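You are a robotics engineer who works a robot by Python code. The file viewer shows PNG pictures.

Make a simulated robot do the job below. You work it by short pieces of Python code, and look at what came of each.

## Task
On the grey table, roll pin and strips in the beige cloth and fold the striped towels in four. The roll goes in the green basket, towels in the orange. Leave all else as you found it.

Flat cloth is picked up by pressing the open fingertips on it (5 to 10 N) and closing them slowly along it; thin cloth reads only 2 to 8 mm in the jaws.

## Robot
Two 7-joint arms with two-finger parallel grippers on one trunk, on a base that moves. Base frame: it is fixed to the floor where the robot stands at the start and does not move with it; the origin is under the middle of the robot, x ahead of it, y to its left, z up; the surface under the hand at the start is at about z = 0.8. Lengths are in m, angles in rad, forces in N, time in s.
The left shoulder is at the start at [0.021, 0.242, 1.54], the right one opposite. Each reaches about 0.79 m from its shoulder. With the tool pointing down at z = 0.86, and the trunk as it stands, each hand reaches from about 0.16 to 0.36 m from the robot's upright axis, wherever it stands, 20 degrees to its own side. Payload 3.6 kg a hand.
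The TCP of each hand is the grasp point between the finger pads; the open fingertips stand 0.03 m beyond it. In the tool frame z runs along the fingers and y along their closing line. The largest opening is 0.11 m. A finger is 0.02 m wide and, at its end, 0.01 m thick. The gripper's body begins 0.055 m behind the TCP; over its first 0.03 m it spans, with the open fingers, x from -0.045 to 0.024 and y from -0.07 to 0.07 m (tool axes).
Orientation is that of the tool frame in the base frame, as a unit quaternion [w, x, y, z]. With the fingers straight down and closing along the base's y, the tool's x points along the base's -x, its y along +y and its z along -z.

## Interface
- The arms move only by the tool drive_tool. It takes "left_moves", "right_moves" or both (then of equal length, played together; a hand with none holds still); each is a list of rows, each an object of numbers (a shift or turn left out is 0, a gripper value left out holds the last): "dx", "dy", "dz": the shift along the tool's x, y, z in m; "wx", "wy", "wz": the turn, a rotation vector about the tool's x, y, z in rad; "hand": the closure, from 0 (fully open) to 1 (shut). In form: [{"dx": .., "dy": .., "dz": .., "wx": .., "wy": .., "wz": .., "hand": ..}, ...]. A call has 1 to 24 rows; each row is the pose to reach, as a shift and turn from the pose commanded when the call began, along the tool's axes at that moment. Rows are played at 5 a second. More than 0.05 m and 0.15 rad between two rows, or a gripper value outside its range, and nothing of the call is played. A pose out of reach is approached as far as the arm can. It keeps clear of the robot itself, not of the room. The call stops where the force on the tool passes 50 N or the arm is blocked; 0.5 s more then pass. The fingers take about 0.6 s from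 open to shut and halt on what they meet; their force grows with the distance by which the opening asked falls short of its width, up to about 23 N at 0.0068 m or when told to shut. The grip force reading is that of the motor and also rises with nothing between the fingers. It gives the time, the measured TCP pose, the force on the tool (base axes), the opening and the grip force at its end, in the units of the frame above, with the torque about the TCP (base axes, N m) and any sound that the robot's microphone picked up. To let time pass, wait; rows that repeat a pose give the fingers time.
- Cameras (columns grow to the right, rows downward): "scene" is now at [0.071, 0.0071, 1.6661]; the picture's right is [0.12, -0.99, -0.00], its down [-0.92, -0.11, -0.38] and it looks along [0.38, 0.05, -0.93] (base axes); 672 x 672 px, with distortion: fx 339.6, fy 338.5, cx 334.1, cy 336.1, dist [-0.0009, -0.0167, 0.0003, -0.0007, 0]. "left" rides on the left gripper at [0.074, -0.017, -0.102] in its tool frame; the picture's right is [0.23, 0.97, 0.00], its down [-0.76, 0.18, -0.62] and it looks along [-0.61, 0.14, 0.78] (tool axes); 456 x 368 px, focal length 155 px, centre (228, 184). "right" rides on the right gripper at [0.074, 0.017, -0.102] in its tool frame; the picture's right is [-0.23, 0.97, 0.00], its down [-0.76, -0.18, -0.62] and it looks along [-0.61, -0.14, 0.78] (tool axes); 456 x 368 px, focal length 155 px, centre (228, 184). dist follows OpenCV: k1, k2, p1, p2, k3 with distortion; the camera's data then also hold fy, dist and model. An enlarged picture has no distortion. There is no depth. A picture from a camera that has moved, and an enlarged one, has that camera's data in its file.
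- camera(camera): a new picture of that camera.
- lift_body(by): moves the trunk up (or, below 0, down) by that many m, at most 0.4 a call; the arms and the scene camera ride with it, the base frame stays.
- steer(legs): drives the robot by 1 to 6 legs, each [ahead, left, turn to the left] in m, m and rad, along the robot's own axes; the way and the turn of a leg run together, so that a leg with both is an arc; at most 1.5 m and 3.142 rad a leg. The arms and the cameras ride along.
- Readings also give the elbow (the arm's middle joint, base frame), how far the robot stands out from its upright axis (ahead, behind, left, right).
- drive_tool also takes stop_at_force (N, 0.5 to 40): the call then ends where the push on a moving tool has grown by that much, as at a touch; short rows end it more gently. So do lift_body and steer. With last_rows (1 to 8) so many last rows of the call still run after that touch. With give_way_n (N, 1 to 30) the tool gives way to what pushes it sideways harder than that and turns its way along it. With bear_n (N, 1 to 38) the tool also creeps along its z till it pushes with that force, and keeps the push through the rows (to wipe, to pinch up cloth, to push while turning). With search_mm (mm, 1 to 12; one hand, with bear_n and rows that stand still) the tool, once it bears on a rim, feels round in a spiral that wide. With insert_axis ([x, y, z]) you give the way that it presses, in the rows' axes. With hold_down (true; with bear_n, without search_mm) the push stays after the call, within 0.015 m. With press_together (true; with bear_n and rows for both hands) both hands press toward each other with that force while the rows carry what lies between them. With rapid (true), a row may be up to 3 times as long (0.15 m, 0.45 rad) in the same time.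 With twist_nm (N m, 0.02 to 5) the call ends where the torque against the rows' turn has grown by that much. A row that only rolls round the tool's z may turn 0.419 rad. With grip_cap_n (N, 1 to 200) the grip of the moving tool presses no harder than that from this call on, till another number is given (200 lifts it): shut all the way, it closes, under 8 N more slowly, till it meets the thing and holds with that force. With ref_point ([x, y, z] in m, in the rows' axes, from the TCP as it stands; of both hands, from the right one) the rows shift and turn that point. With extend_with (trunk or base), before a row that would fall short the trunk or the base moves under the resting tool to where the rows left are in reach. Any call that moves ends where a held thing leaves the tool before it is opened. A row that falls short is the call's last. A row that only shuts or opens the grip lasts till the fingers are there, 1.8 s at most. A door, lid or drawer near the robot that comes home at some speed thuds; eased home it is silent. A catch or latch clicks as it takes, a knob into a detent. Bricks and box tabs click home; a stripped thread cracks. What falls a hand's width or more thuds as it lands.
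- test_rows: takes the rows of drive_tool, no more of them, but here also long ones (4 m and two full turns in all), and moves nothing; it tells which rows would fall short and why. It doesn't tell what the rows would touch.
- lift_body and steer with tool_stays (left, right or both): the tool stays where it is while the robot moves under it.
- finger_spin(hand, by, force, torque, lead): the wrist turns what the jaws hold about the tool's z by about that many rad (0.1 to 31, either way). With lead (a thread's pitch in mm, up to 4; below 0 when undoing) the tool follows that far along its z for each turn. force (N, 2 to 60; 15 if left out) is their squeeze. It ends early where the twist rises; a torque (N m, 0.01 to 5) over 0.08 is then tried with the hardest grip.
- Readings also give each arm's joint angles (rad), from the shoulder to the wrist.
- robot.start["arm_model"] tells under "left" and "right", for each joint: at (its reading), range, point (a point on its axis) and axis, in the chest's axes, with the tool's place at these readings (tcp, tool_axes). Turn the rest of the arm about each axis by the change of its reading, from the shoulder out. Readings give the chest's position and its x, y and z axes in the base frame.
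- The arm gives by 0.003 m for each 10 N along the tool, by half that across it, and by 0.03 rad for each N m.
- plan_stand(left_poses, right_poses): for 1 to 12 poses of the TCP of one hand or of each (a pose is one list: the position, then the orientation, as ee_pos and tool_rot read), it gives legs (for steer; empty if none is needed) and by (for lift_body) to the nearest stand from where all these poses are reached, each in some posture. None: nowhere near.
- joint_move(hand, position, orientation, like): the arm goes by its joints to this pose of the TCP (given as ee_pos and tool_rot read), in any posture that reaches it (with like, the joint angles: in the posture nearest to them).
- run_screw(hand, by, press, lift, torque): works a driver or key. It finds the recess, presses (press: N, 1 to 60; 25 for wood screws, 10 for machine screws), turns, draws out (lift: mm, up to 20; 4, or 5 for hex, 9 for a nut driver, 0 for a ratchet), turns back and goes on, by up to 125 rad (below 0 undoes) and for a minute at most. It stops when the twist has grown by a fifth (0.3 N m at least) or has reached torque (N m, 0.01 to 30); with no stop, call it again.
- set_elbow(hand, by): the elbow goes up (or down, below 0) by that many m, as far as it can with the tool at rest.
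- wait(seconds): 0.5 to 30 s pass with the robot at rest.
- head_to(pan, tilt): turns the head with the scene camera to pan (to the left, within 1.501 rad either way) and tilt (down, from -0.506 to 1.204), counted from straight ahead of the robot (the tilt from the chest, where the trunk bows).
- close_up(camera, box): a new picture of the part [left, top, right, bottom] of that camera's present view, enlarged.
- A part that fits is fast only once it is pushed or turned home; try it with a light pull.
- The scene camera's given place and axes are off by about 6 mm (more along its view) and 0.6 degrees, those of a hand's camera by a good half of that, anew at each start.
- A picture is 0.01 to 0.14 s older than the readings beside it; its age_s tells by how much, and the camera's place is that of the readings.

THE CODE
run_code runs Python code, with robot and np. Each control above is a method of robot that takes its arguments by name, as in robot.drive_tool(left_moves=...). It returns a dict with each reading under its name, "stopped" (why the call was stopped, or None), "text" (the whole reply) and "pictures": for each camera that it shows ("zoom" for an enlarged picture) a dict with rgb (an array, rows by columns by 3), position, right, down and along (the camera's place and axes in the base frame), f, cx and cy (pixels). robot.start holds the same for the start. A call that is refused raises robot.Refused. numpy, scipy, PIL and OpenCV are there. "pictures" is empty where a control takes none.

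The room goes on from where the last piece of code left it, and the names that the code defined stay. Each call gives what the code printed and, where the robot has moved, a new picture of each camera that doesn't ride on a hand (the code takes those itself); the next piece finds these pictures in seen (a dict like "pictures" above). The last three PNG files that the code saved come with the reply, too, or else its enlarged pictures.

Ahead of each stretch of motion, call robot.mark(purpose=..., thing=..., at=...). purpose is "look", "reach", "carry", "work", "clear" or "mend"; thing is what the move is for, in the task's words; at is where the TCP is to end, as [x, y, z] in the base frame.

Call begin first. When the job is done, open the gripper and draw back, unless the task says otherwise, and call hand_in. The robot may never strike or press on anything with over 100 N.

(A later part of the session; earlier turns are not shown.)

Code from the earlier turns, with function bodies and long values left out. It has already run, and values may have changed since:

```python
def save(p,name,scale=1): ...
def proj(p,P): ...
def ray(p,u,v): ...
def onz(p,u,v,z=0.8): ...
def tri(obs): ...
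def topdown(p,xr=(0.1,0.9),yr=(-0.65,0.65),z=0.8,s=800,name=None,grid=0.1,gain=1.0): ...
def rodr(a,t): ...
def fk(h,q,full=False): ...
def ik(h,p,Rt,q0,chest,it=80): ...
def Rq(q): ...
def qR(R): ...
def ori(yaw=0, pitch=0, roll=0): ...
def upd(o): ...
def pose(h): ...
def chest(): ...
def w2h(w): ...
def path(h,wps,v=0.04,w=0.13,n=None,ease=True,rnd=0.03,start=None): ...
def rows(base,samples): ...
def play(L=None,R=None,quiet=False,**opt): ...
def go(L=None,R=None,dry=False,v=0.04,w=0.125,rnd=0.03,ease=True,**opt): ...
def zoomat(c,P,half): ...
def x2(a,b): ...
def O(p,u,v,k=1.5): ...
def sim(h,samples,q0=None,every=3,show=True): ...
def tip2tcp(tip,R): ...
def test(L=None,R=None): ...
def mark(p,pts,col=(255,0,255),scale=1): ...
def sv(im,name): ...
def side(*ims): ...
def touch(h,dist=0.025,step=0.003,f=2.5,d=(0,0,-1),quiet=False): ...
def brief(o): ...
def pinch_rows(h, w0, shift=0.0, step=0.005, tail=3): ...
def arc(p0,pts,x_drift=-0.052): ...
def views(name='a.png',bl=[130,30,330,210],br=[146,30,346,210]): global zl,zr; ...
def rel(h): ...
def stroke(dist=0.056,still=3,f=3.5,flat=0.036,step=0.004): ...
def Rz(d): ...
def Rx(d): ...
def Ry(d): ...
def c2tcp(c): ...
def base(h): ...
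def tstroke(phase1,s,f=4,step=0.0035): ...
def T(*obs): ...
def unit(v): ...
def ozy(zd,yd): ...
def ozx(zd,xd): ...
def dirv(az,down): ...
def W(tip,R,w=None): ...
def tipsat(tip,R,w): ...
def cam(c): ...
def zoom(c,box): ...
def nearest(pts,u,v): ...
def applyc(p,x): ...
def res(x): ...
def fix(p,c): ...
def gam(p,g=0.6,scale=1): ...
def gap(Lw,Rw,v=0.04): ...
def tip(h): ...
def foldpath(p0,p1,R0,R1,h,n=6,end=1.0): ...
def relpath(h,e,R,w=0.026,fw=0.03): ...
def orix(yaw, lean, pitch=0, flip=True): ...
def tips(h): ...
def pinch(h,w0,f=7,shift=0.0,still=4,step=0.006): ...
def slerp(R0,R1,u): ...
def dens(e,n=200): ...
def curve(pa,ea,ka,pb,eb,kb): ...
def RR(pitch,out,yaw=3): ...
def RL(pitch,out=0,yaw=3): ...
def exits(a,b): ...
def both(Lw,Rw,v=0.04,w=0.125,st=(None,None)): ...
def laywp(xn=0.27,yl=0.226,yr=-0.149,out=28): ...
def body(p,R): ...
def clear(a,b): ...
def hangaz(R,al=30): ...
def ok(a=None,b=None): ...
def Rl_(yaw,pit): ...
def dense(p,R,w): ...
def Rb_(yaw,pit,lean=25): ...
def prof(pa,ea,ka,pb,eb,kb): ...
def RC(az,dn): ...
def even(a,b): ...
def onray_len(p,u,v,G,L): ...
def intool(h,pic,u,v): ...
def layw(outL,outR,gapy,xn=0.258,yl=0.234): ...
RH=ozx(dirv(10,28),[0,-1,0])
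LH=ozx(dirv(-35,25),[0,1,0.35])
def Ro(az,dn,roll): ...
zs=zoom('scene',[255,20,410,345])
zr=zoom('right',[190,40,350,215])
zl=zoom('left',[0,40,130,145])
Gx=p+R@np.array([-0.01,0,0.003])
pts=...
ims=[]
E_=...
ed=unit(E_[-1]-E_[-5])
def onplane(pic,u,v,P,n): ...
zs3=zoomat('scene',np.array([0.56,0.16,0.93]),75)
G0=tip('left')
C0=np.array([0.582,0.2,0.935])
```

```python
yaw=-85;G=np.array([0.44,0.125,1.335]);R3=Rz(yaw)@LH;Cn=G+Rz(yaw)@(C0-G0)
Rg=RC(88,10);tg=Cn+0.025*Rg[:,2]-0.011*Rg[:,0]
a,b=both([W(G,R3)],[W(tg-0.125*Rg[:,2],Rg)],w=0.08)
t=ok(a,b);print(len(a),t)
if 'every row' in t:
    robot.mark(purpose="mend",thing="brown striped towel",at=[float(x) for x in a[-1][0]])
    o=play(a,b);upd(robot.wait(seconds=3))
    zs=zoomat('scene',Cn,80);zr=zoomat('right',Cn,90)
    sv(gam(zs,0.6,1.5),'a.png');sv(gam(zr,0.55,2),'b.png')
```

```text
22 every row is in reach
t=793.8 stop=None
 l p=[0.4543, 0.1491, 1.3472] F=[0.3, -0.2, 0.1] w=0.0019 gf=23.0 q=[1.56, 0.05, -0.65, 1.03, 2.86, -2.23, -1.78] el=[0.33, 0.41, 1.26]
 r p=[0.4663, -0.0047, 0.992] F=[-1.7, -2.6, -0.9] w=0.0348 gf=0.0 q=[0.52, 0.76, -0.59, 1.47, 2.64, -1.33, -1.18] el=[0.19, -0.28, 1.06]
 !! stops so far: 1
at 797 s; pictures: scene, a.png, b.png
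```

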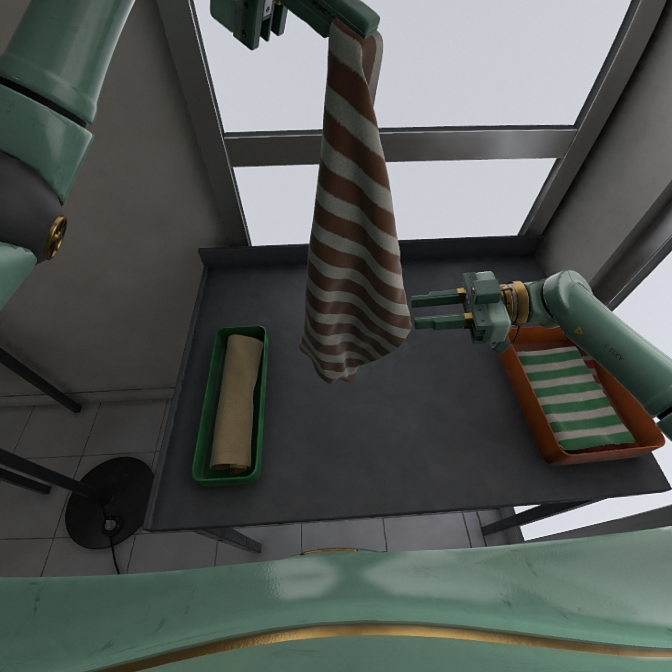

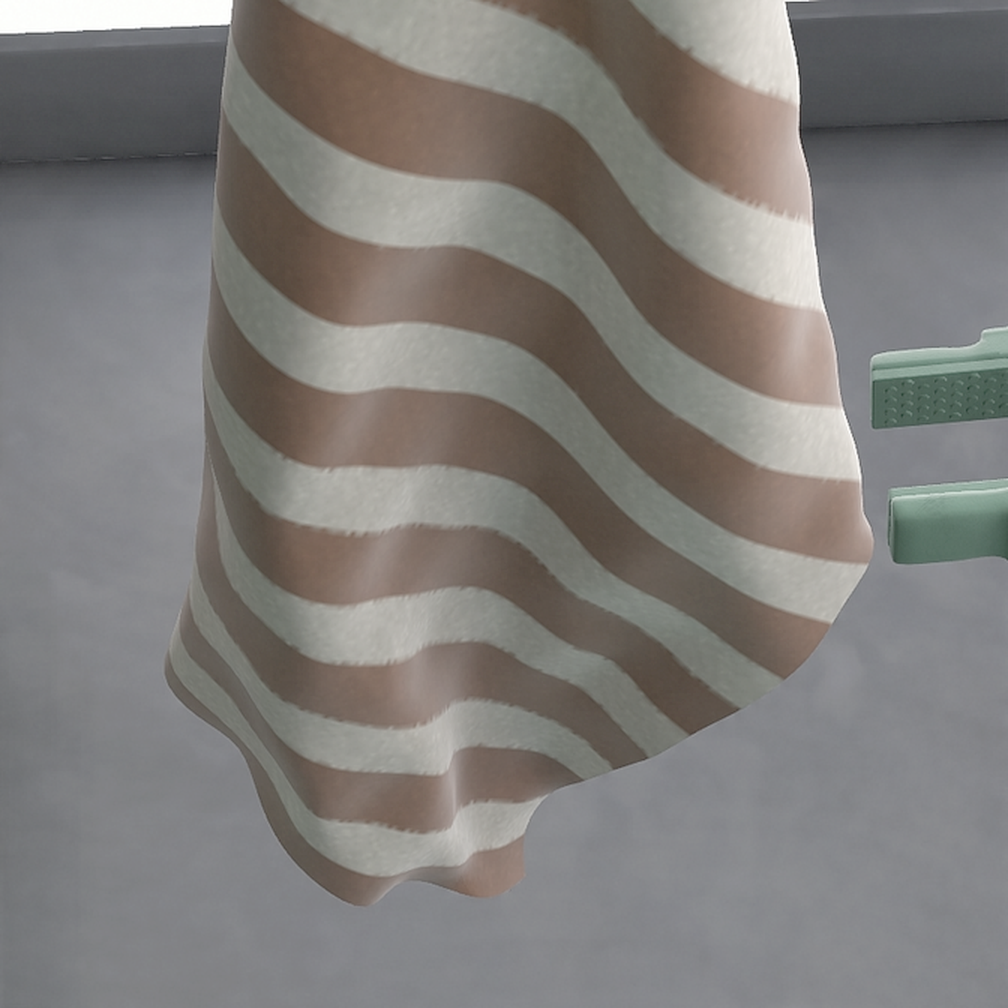

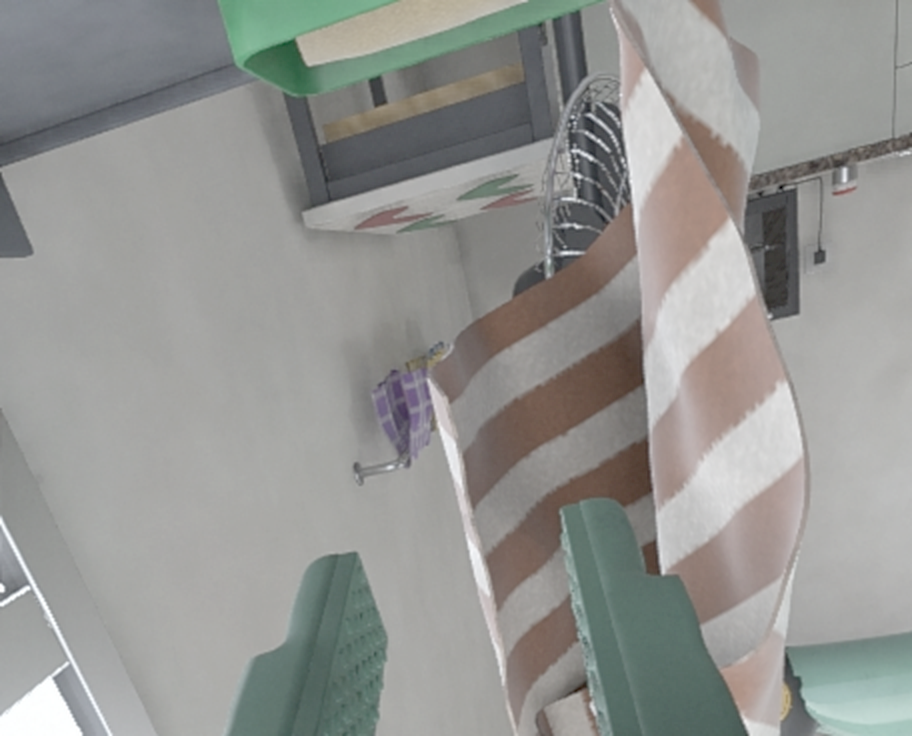

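```python
p,R=pose('left');Gx=p+R@np.array([-0.01,0,0.003])
zr=zoomat('right',Cn+[0,0,0.01],40);pl=cam('left')
sv(gam(zr,0.8,2.5),'a.png');sv(gam(pl,0.7,2),'b.png');print(Cn,proj(zr,Cn)*2.5)
```

```text
[0.4708 0.1209 0.9592] [548.0219 357.2882]
at 797 s; pictures: a.png, b.png
```

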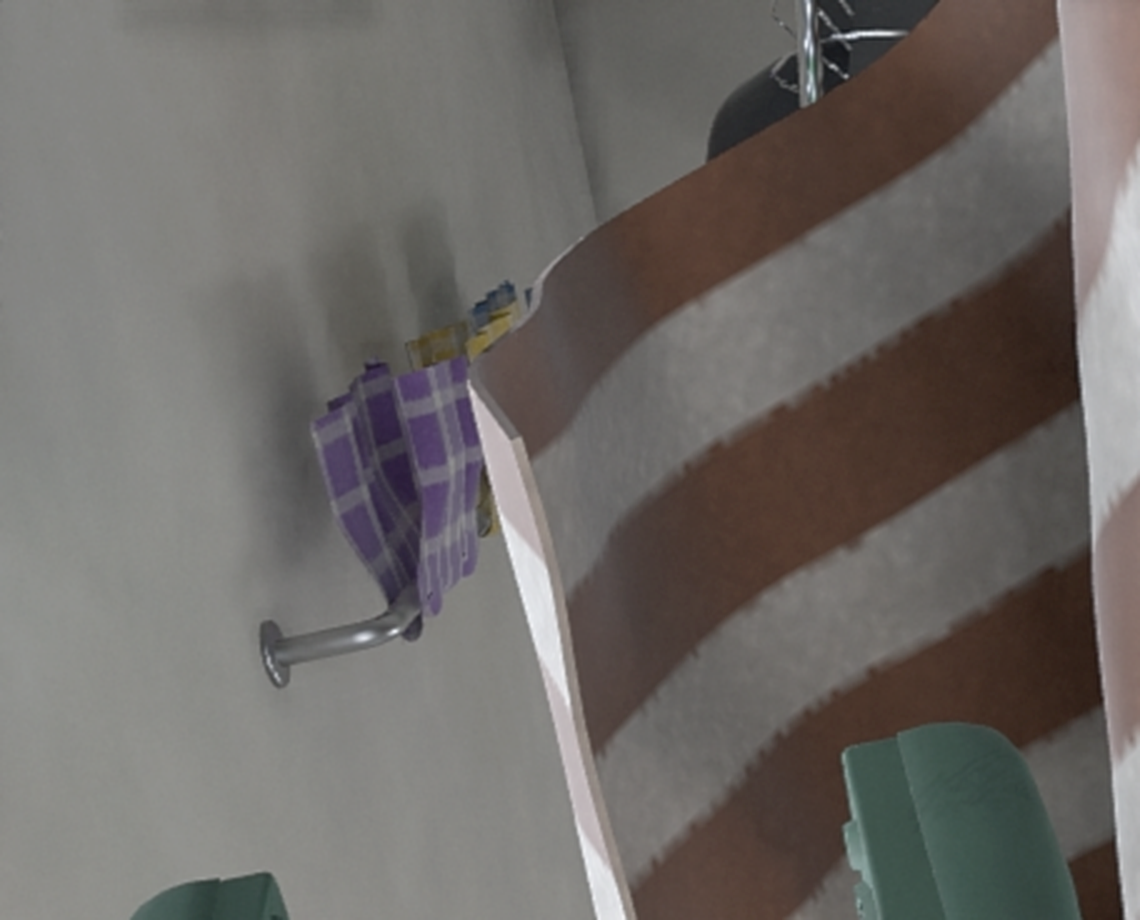

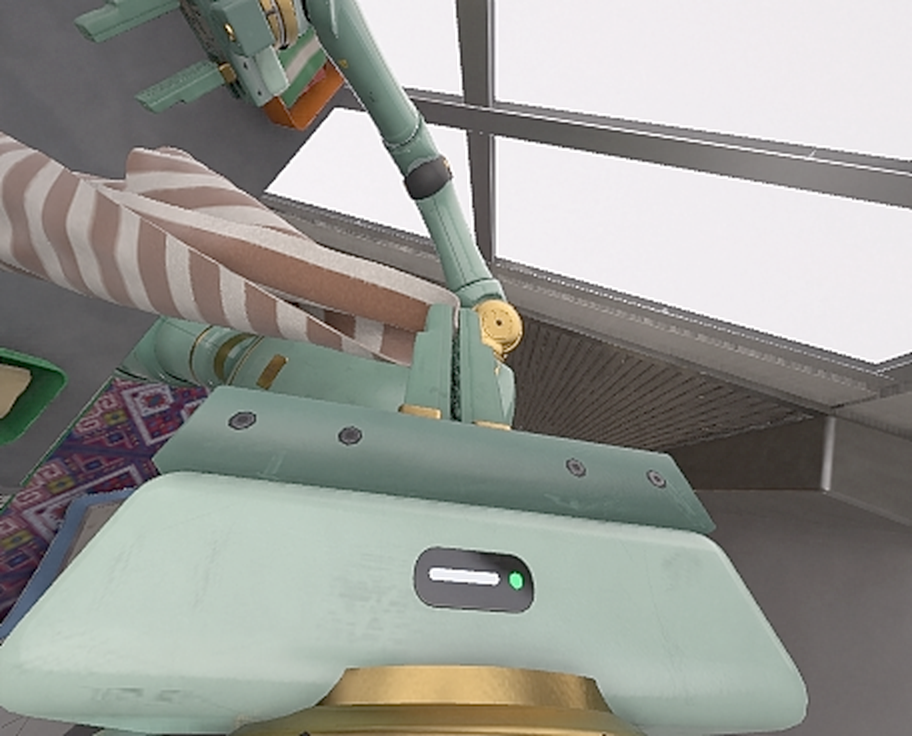

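```python
zl=zoom('left',[0,40,130,145]);zr2=zoomat('right',Cn+[0,0,0.045],45)
sv(gam(zl,0.7,2),'a.png');sv(gam(zr2,0.8,2.5),'b.png')
```

```text
at 797 s; pictures: a.png, b.png
```

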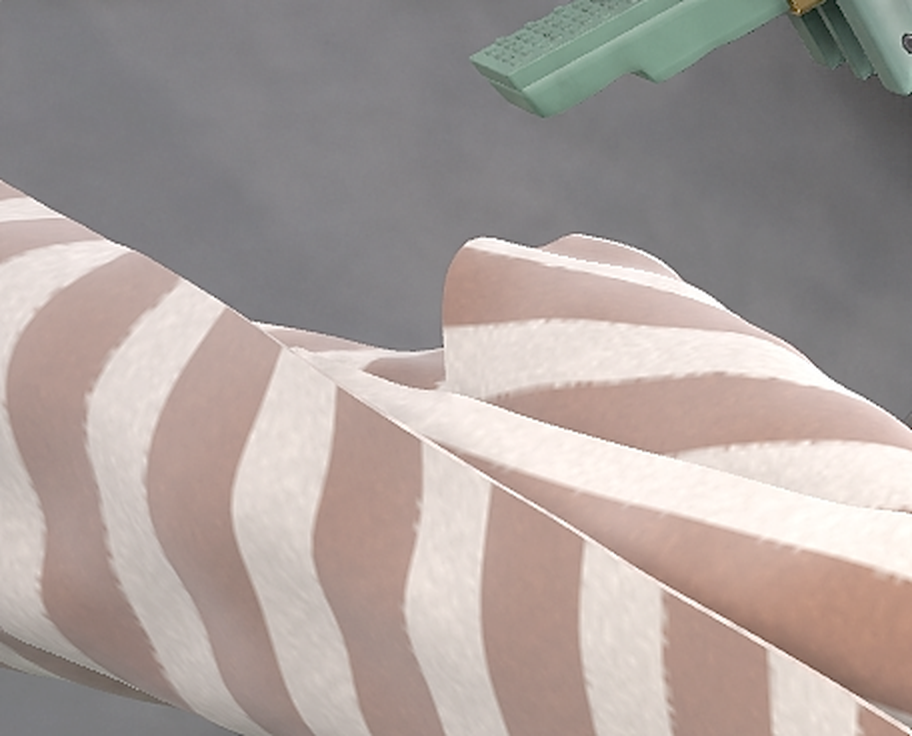

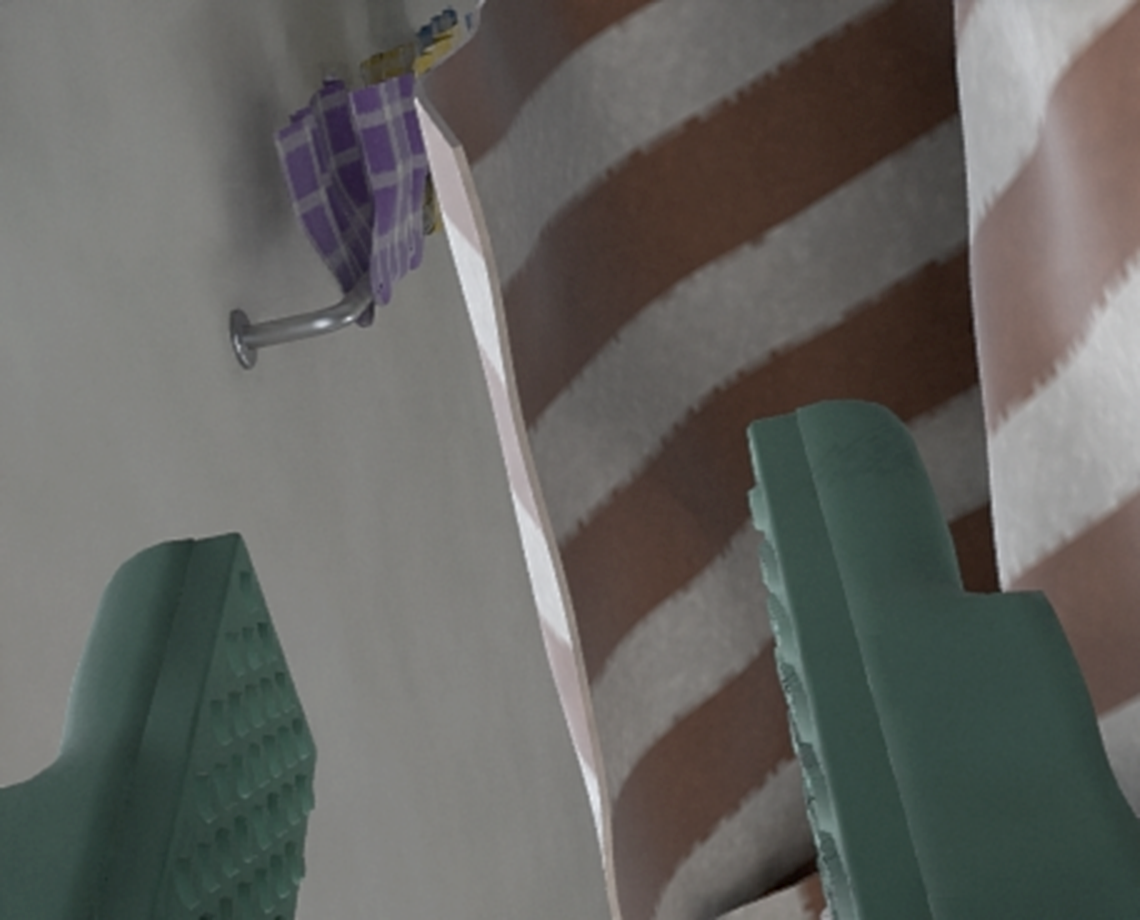

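```python
B21=T((zr2,538,522,2.5),(zl,28,197,2));B20=T((zr2,572,650,2.5),(zl,65,217,2));B19=T((zr2,602,785,2.5),(zl,108,241,2))
ed=unit(B21-B19);Cx=B21+ed*(3*0.01725-0.002);print(Cx,np.linalg.norm(Cx-Gx))
r_=ray(zr2,460/2.5,145/2.5);d=unit(r_[1] if isinstance(r_,tuple) else r_);Cr=zr2['position']+d*((Cx-zr2['position'])@d);print(Cr,np.linalg.norm(Cr-B21))
p,R=pose('right');print('tool',np.round((Cr-p)@R,4),np.round((B21-p)@R,4))
# stripe direction near the corner
for uv in [(417,95),(478,10)]:
    print(np.round(onplane(zr2,uv[0]/2.5,uv[1]/2.5,Cr,ed),3))
for uv in [(485,255),(443,220)]:
    print(np.round(onplane(zr2,uv[0]/2.5,uv[1]/2.5,Cr-ed*0.015,ed),3))
# the other flap
zr3=zoomat('right',Cn,90);print(np.round(curve(zs,[(868,563),(832,622),(785,678),(740,710),(692,735),(650,757)],1.5,zr3,np.array([(612,10),(645,70),(690,138),(733,222),(762,298),(790,380),(806,460),(800,560),(780,630)]),2),3))
```

```text
[0.4737 0.1265 1.0136] [0.0034 0.0034]
[0.474  0.1288 1.0323] [0.0027 0.0027]
[0.4749 0.1317 1.0538] [0.0023 0.0023]
[0.4722 0.1201 0.9642] 0.38346875823531273
[0.4753 0.1196 0.9656] 0.04844289905172188
tool [ 0.0041 -0.005   0.1273] [-0.0443 -0.0031  0.1257]
[0.483 0.148 0.962]
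[0.477 0.192 0.956]
[0.476 0.129 0.98 ]
[0.483 0.147 0.977]
[0.406 0.042 1.019] 0.0002 199
[0.4   0.049 1.006] 0.0001 176
[0.396 0.057 0.988] 0.0001 147
[0.396 0.066 0.973] 0.0 124
[0.398 0.076 0.959] 0.0 101
[0.401 0.084 0.943] 0.0 76
[[0.406 0.042 1.019]
 [0.4   0.049 1.006]
 [0.396 0.057 0.988]
 [0.396 0.066 0.973]
 [0.398 0.076 0.959]
 [0.401 0.084 0.943]]
at 797 s; pictures: 1494_zoom.png
```

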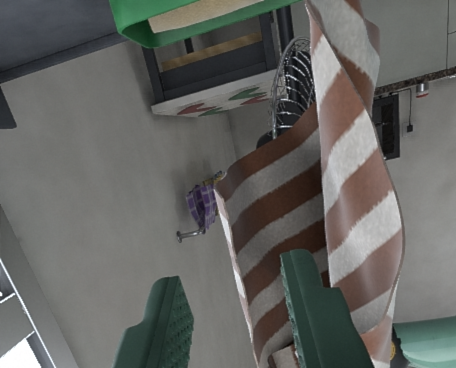

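```python
Rg=RC(91,9);tg=np.array([0.4805,0.145,0.973])
b=path('right',[W(tg-0.05*Rg[:,2]+[-0.002,0,0],Rg),W(tg,Rg)],0.022,0.08)
t=ok(None,b);print(len(b),t)
if 'every row' in t:
    robot.mark(purpose="mend",thing="brown striped towel",at=[float(x) for x in b[-1][0]])
    o=play(None,b);upd(robot.wait(seconds=1))
    zr4=zoomat('right',tg,75);zl=zoom('left',[0,20,130,125])
    sv(gam(zr4,0.7,2.5),'a.png');sv(gam(zl,0.8,2),'b.png')
```

```text
7 every row is in reach
t=798.8 stop=None
 l p=[0.4543, 0.1491, 1.3474] F=[0.6, -0.6, 0.3] w=0.0019 gf=22.8 q=[1.56, 0.05, -0.65, 1.03, 2.86, -2.22, -1.78] el=[0.33, 0.42, 1.26]
 r p=[0.4812, 0.115, 0.9782] F=[-1.5, -2.7, -0.9] w=0.0348 gf=0.0 q=[0.62, 0.48, -0.69, 1.37, 2.43, -1.23, -1.16] el=[0.23, -0.2, 1.03]
 !! stops so far: 1
at 800 s; pictures: scene, a.png, b.png
```

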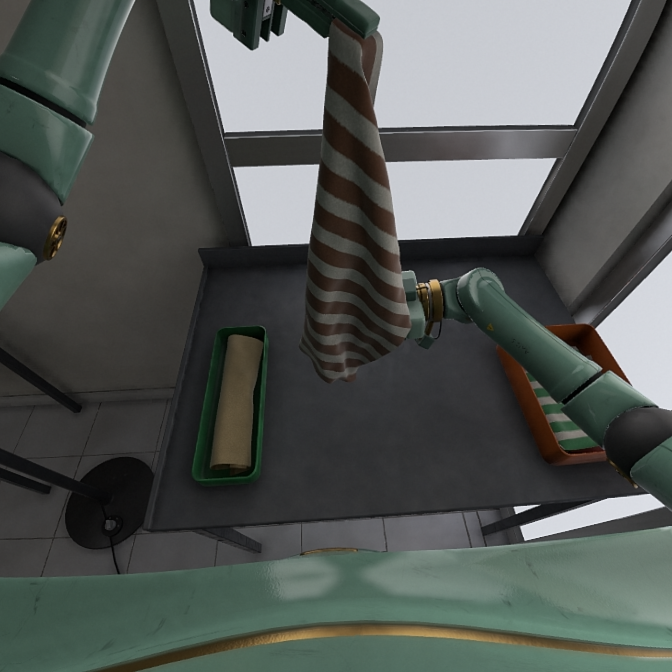

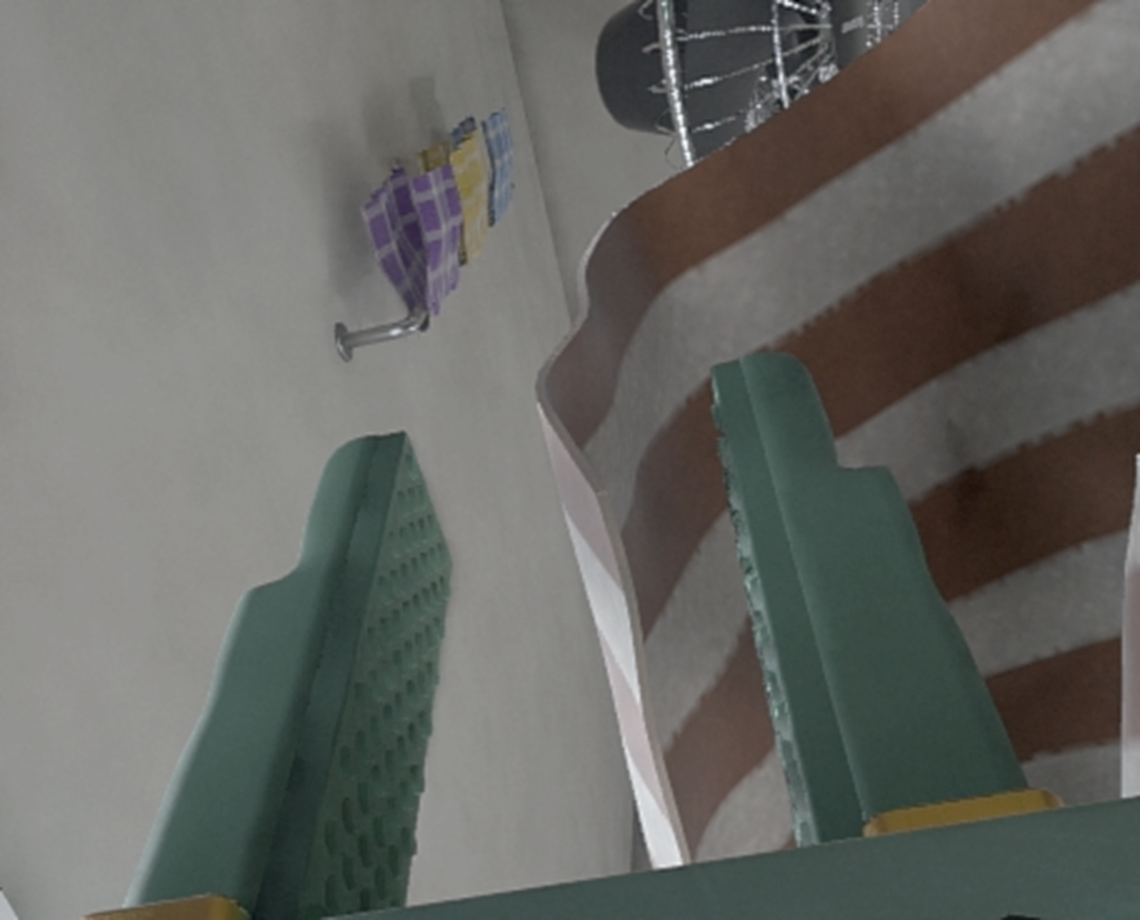

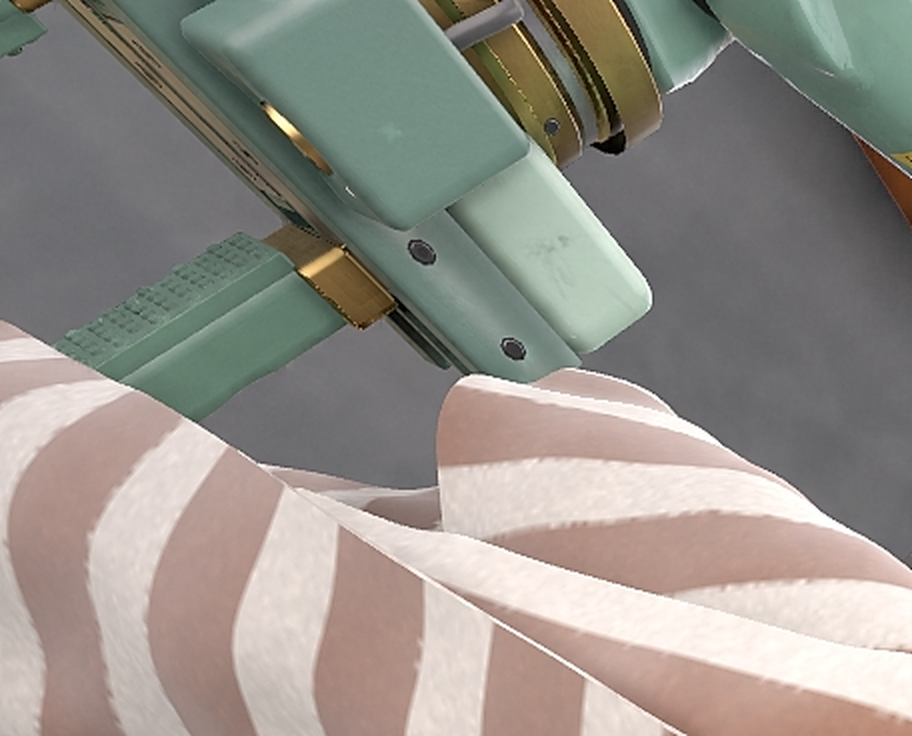

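```python
p,R=pose('right')
for a_,b_ in [((460,145),(603,492)),((485,255),(622,575)),((507,385),(640,680))]:
    X=T((zr2,*a_,2.5),(zr4,*b_,2.5));print('  tool',np.round((X-p)@R,4))
print(np.round((Cr-p)@R,4),proj(zr4,Cr)*2.5)
```

```text
[0.4745 0.1102 0.9647] [0.0003 0.0003]
  tool [ 0.0135  0.0067 -0.0025]
[0.4752 0.1185 0.9779] [0.0001 0.0001]
  tool [-0.0008  0.0058  0.0038]
[0.4764 0.1229 0.994 ] [0.0001 0.0001]
  tool [-0.0174  0.0045  0.0056]
[0.0112 0.0058 0.0067] [599.8229 467.6631]
at 800 s; pictures: none, as the robot has not moved
```

```python
p,R=base('right')
robot.mark(purpose="mend",thing="brown striped towel",at=[float(x) for x in p])
o=play(None,[(p,R,w2h(0.018)),(p,R,1.0)],grip_cap_n=200)
zr5=zoomat('right',tg,60);sv(gam(zr5,0.7,2),'a.png')
RL0=pose('left')[1];RR0=pose('right')[1];outL,outR=2,4
RLe,RRe=RL(45,outL),RR(45,outR)
Lw=[W([0.495,0.175,1.27],slerp(RL0,RLe,0.36)),W([0.54,0.215,1.18],slerp(RL0,RLe,0.7)),W([0.56,0.231,1.10],RLe)]
Rw=[W([0.515,0.055,0.995],slerp(RR0,RRe,0.3)),W([0.555,-0.055,1.04],slerp(RR0,RRe,0.66)),W([0.579,-0.146,1.10],RRe)]
a,b=both(Lw,Rw,v=0.03,w=0.1)
print(len(a),ok(a,b));print(clear(a,b).min())
d_=np.array([np.linalg.norm(x[0]+0.005*x[1][:,2]-y[0]-0.005*y[1][:,2]) for x,y in zip(a,b)]);print(d_.round(3))
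q,el=sim('left',a,every=5);q,er=sim('right',b,every=5);print(er[:,1].min())
```

```text
t=800.6 stop=None
 l p=[0.4543, 0.1492, 1.3473] F=[0.5, -0.6, 0.3] w=0.0019 gf=22.5 q=[1.56, 0.05, -0.65, 1.03, 2.86, -2.22, -1.78] el=[0.33, 0.42, 1.26]
 r p=[0.481, 0.1145, 0.9777] F=[-1.7, -2.6, -0.9] w=0.0019 gf=23.1 q=[0.62, 0.48, -0.69, 1.36, 2.43, -1.23, -1.16] el=[0.23, -0.2, 1.03]
 !! stops so far: 1
26 every row is in reach
0.229
[0.365 0.358 0.351 0.343 0.336 0.331 0.327 0.324 0.321 0.318 0.315 0.313
 0.313 0.314 0.317 0.322 0.326 0.331 0.334 0.339 0.346 0.353 0.36  0.366
 0.371 0.375]
l 0 [0.456 0.152 1.344] el [0.33 0.42 1.25] q [ 1.54  0.07 -0.64  1.07  2.8  -2.18 -1.77] err 0.0000
l 5 [0.476 0.18  1.31 ] el [0.32 0.47 1.2 ] q [ 1.37  0.25 -0.6   1.44  2.38 -1.84 -1.58] err 0.0000
l 10 [0.496 0.206 1.268] el [0.3  0.52 1.18] q [ 1.26  0.39 -0.65  1.74  1.93 -1.62 -1.22] err 0.0000
l 15 [0.516 0.224 1.213] el [0.28 0.53 1.16] q [ 1.21  0.44 -0.78  1.91  1.48 -1.62 -0.7 ] err 0.0000
l 20 [0.53  0.229 1.159] el [0.29 0.5  1.15] q [ 1.21  0.36 -0.97  1.91  1.2  -1.9  -0.1 ] err 0.0000
l 25 [0.539 0.229 1.121] el [0.3  0.46 1.14] q [ 1.19  0.23 -1.06  1.78  1.15 -2.18  0.28] err 0.0003
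r 0 [0.483 0.108 0.98 ] el [ 0.23 -0.21  1.04] q [ 0.63  0.51 -0.7   1.39  2.4  -1.21 -1.15] err 0.0002
r 5 [0.501 0.054 1.001] el [ 0.23 -0.27  1.08] q [ 0.7   0.72 -0.74  1.6   2.13 -1.08 -0.97] err 0.0000
r 10 [ 0.52  -0.005  1.029] el [ 0.22 -0.31  1.12] q [ 0.81  0.89 -0.8   1.77  1.82 -1.08 -0.72] err 0.0000
r 15 [ 0.538 -0.063  1.06 ] el [ 0.22 -0.33  1.16] q [ 0.92  1.   -0.83  1.87  1.56 -1.21 -0.49] err 0.0000
r 20 [ 0.55  -0.112  1.096] el [ 0.22 -0.34  1.18] q [ 1.02  1.05 -0.87  1.97  1.36 -1.43 -0.31] err 0.0000
r 25 [ 0.558 -0.145  1.121] el [ 0.22 -0.34  1.19] q [ 1.08  1.06 -0.9   2.    1.23 -1.59 -0.24] err 0.0001
-0.3385477417328977
at 801 s; pictures: scene, a.png
```

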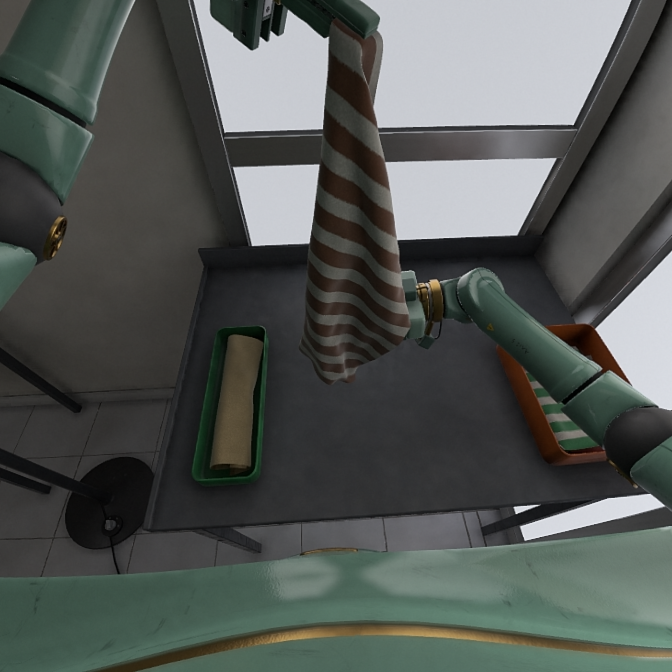

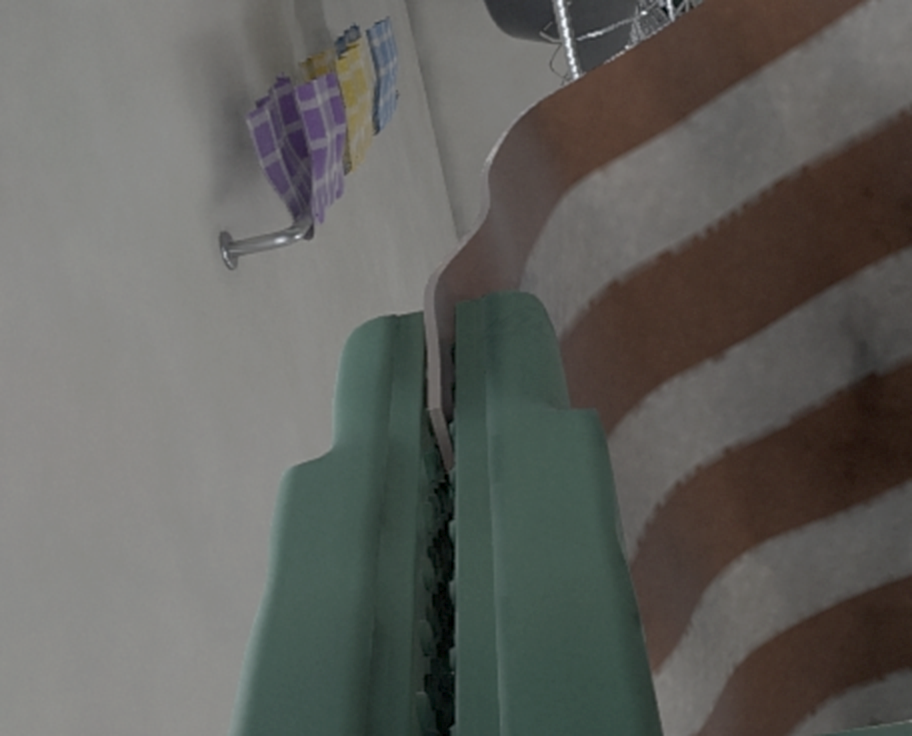

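```python
Lw=[W([0.495,0.18,1.295],slerp(RL0,RLe,0.36)),W([0.54,0.22,1.205],slerp(RL0,RLe,0.7)),W([0.56,0.231,1.10],RLe)]
Rw=[W([0.515,0.05,1.015],slerp(RR0,RRe,0.3)),W([0.555,-0.065,1.07],slerp(RR0,RRe,0.66)),W([0.579,-0.148,1.10],RRe)]
a,b=both(Lw,Rw,v=0.03,w=0.1)
t=ok(a,b);d_=np.array([np.linalg.norm(x[0]+0.005*x[1][:,2]-y[0]-0.005*y[1][:,2]) for x,y in zip(a,b)]);print(len(a),t,d_.round(3))
if 'every row' in t and d_.max()<0.385:
    robot.mark(purpose="mend",thing="brown striped towel",at=[float(x) for x in b[-1][0]])
    o=play(a,b);upd(robot.wait(seconds=1.5))
    zs=zoom('scene',[220,110,580,400]);sv(gam(zs,0.7,1.5),'a.png')
    pl=cam('left');pr=cam('right');sv(side(gam(pl,0.7,1.5),gam(pr,0.7,1.5)),'b.png')
```

```text
26 every row is in reach [0.365 0.359 0.351 0.344 0.338 0.334 0.331 0.33  0.329 0.327 0.324 0.322
 0.322 0.324 0.328 0.333 0.338 0.342 0.345 0.348 0.353 0.359 0.364 0.369
 0.374 0.377]
t=807.1 stop=None
 l p=[0.5387, 0.2279, 1.1213] F=[1.1, -1.3, 0.3] w=0.0019 gf=22.8 q=[1.25, 0.26, -1.13, 1.78, 1.18, -2.14, 0.31] el=[0.3, 0.47, 1.16]
 r p=[0.5583, -0.147, 1.1204] F=[-1.4, -0.2, 0.8] w=0.0019 gf=22.9 q=[1.09, 1.07, -0.92, 2.0, 1.23, -1.58, -0.24] el=[0.22, -0.34, 1.19]
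 !! stops so far: 1
at 809 s; pictures: scene, a.png, b.png
```

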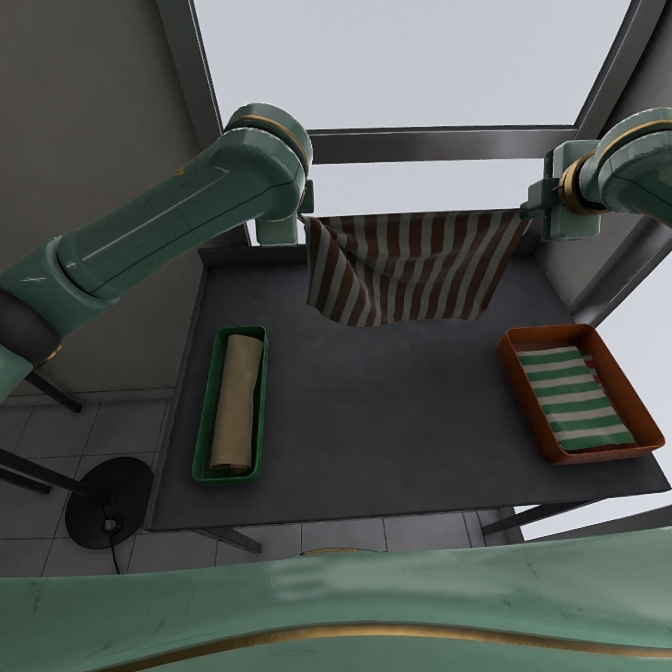

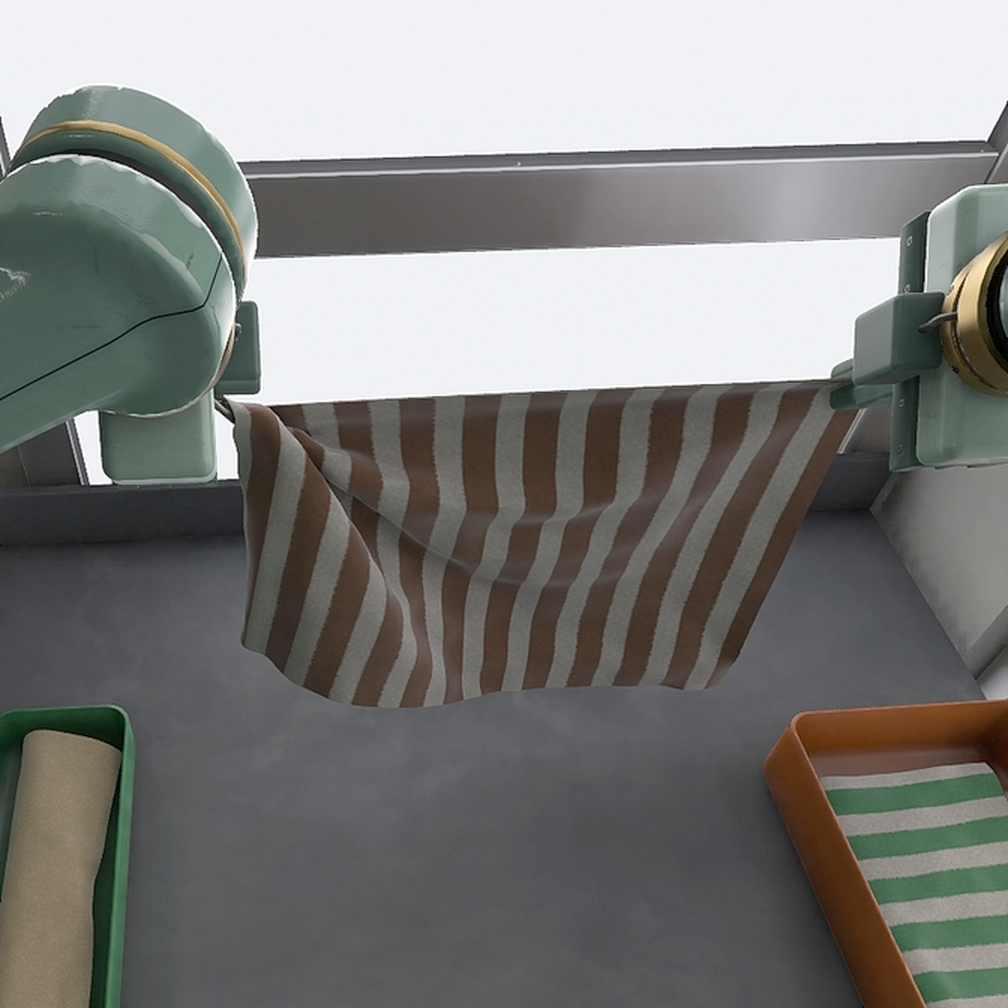

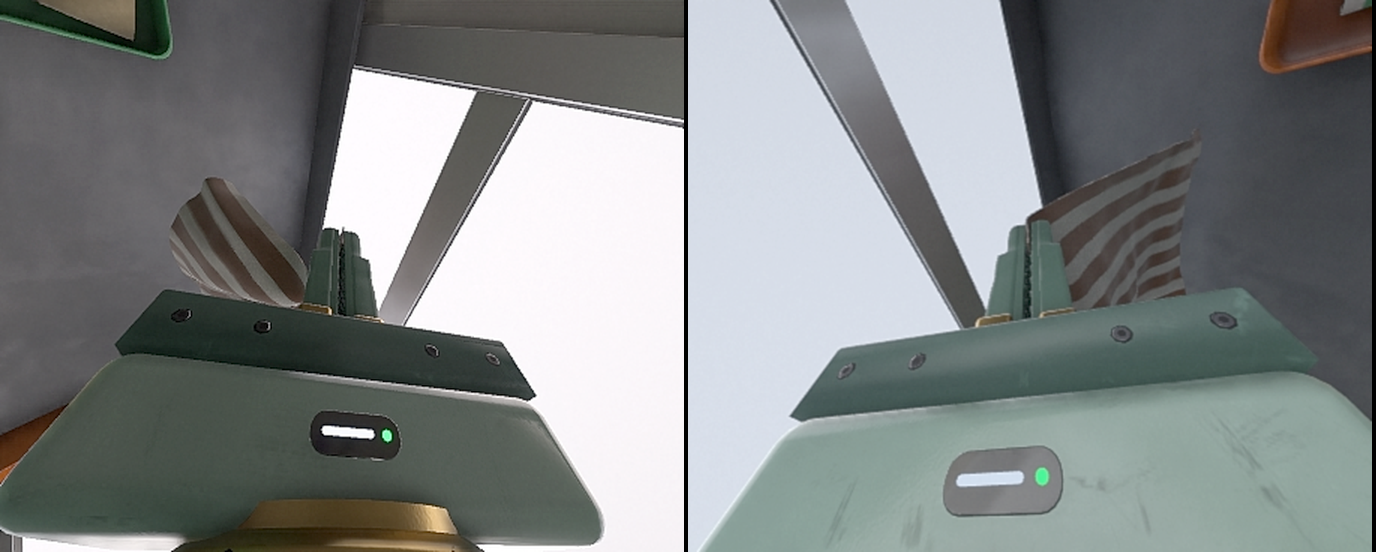

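```python
RL0=pose('left')[1];RR0=pose('right')[1];RLe=RC(-72,12);RRe=Rz(20)@RH
print(np.round(RRe,2))
Lw=[W([0.535,0.225,1.04],slerp(RL0,RLe,0.5)),W([0.50,0.17,0.99],RLe)]
Rw=[W([0.58,-0.07,1.225],slerp(RR0,RRe,0.5)),W([0.58,0.06,1.335],RRe)]
a,b=both(Lw,Rw,v=0.03,w=0.1)
t=ok(a,b);d_=np.array([np.linalg.norm(x[0]+0.005*x[1][:,2]-y[0]-0.005*y[1][:,2]) for x,y in zip(a,b)]);print(len(a),t,d_.round(3),clear(a,b).min())
q,el=sim('left',a,every=5);q,er=sim('right',b,every=5);print(er[:,1].min())
```

```text
[[ 0.46 -0.45  0.76]
 [-0.88 -0.16  0.44]
 [-0.07 -0.88 -0.47]]
18 every row is in reach [0.372 0.366 0.361 0.358 0.356 0.356 0.358 0.359 0.359 0.356 0.354 0.354
 0.357 0.361 0.368 0.375 0.382 0.386] 0.236
l 0 [0.537 0.229 1.118] el [0.3  0.47 1.15] q [ 1.23  0.28 -1.11  1.79  1.18 -2.09  0.29] err 0.0000
l 5 [0.526 0.237 1.081] el [0.26 0.52 1.11] q [ 1.04  0.44 -0.95  1.86  1.19 -1.6   0.07] err 0.0000
l 10 [0.512 0.229 1.042] el [0.22 0.54 1.07] q [ 0.81  0.51 -0.8   1.79  1.37 -1.14 -0.27] err 0.0000
l 15 [0.495 0.203 1.004] el [0.18 0.52 1.03] q [ 0.62  0.42 -0.69  1.59  1.84 -0.93 -0.79] err 0.0000
l 17 [0.491 0.198 0.996] el [0.18 0.5  1.02] q [ 0.58  0.38 -0.65  1.53  1.96 -0.95 -0.9 ] err 0.0000
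r 0 [ 0.558 -0.142  1.129] el [ 0.23 -0.34  1.19] q [ 1.11  1.07 -0.91  2.01  1.25 -1.58 -0.25] err 0.0001
r 5 [ 0.557 -0.097  1.207] el [ 0.25 -0.33  1.21] q [ 1.24  1.01 -0.85  2.03  1.4  -1.61 -0.32] err 0.0000
r 10 [ 0.557 -0.037  1.277] el [ 0.28 -0.3   1.23] q [ 1.39  0.88 -0.82  2.    1.49 -1.64 -0.36] err 0.0000
r 15 [0.557 0.032 1.336] el [ 0.32 -0.26  1.25] q [ 1.51  0.7  -0.82  1.91  1.51 -1.65 -0.39] err 0.0000
r 17 [0.557 0.047 1.349] el [ 0.32 -0.24  1.26] q [ 1.53  0.66 -0.82  1.89  1.51 -1.64 -0.4 ] err 0.0001
-0.3394009078605668
at 809 s; pictures: scene
```

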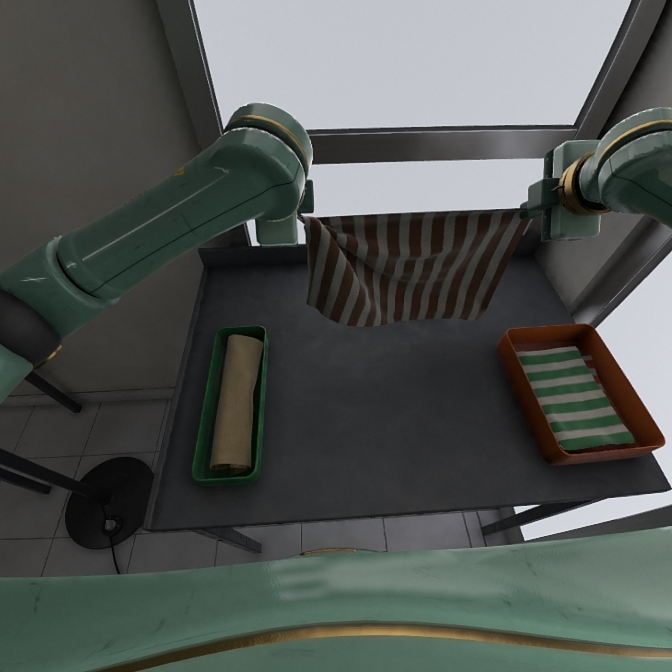

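```python
RRe=Rz(42)@RH
Lw=[W([0.535,0.22,1.055],slerp(RL0,RLe,0.5)),W([0.503,0.165,1.02],RLe)]
Rw=[W([0.58,-0.06,1.225],slerp(RR0,RRe,0.5)),W([0.58,0.065,1.335],RRe)]
a,b=both(Lw,Rw,v=0.03,w=0.1)
t=ok(a,b);d_=np.array([np.linalg.norm(x[0]+0.005*x[1][:,2]-y[0]-0.005*y[1][:,2]) for x,y in zip(a,b)]);print(len(a),t,d_.round(3),clear(a,b).min())
if 'every row' in t and d_.max()<0.376:
    robot.mark(purpose="mend",thing="brown striped towel",at=[float(x) for x in b[-1][0]])
    o=play(a,b)
    zs=zoom('scene',[250,10,520,380]);sv(gam(zs,0.7,1.5),'a.png')
    pl=cam('left');pr=cam('right');sv(side(gam(pl,0.7,1.5),gam(pr,0.7,1.5)),'b.png')
```

```text
18 every row is in reach [0.371 0.364 0.358 0.352 0.348 0.346 0.345 0.345 0.343 0.339 0.336 0.335
 0.335 0.338 0.343 0.349 0.354 0.358] 0.237
t=813.0 stop=None
 l p=[0.4943, 0.1939, 1.0263] F=[0.2, -0.4, 0.6] w=0.0019 gf=22.6 q=[0.6, 0.37, -0.63, 1.6, 1.9, -0.96, -0.78] el=[0.18, 0.5, 1.02]
 r p=[0.564, 0.0443, 1.3499] F=[-1.7, -2.1, -0.6] w=0.0019 gf=22.5 q=[1.49, 0.68, -0.74, 1.69, 1.85, -1.46, -1.0] el=[0.32, -0.25, 1.25]
 !! stops so far: 1
at 814 s; pictures: scene, a.png, b.png
```

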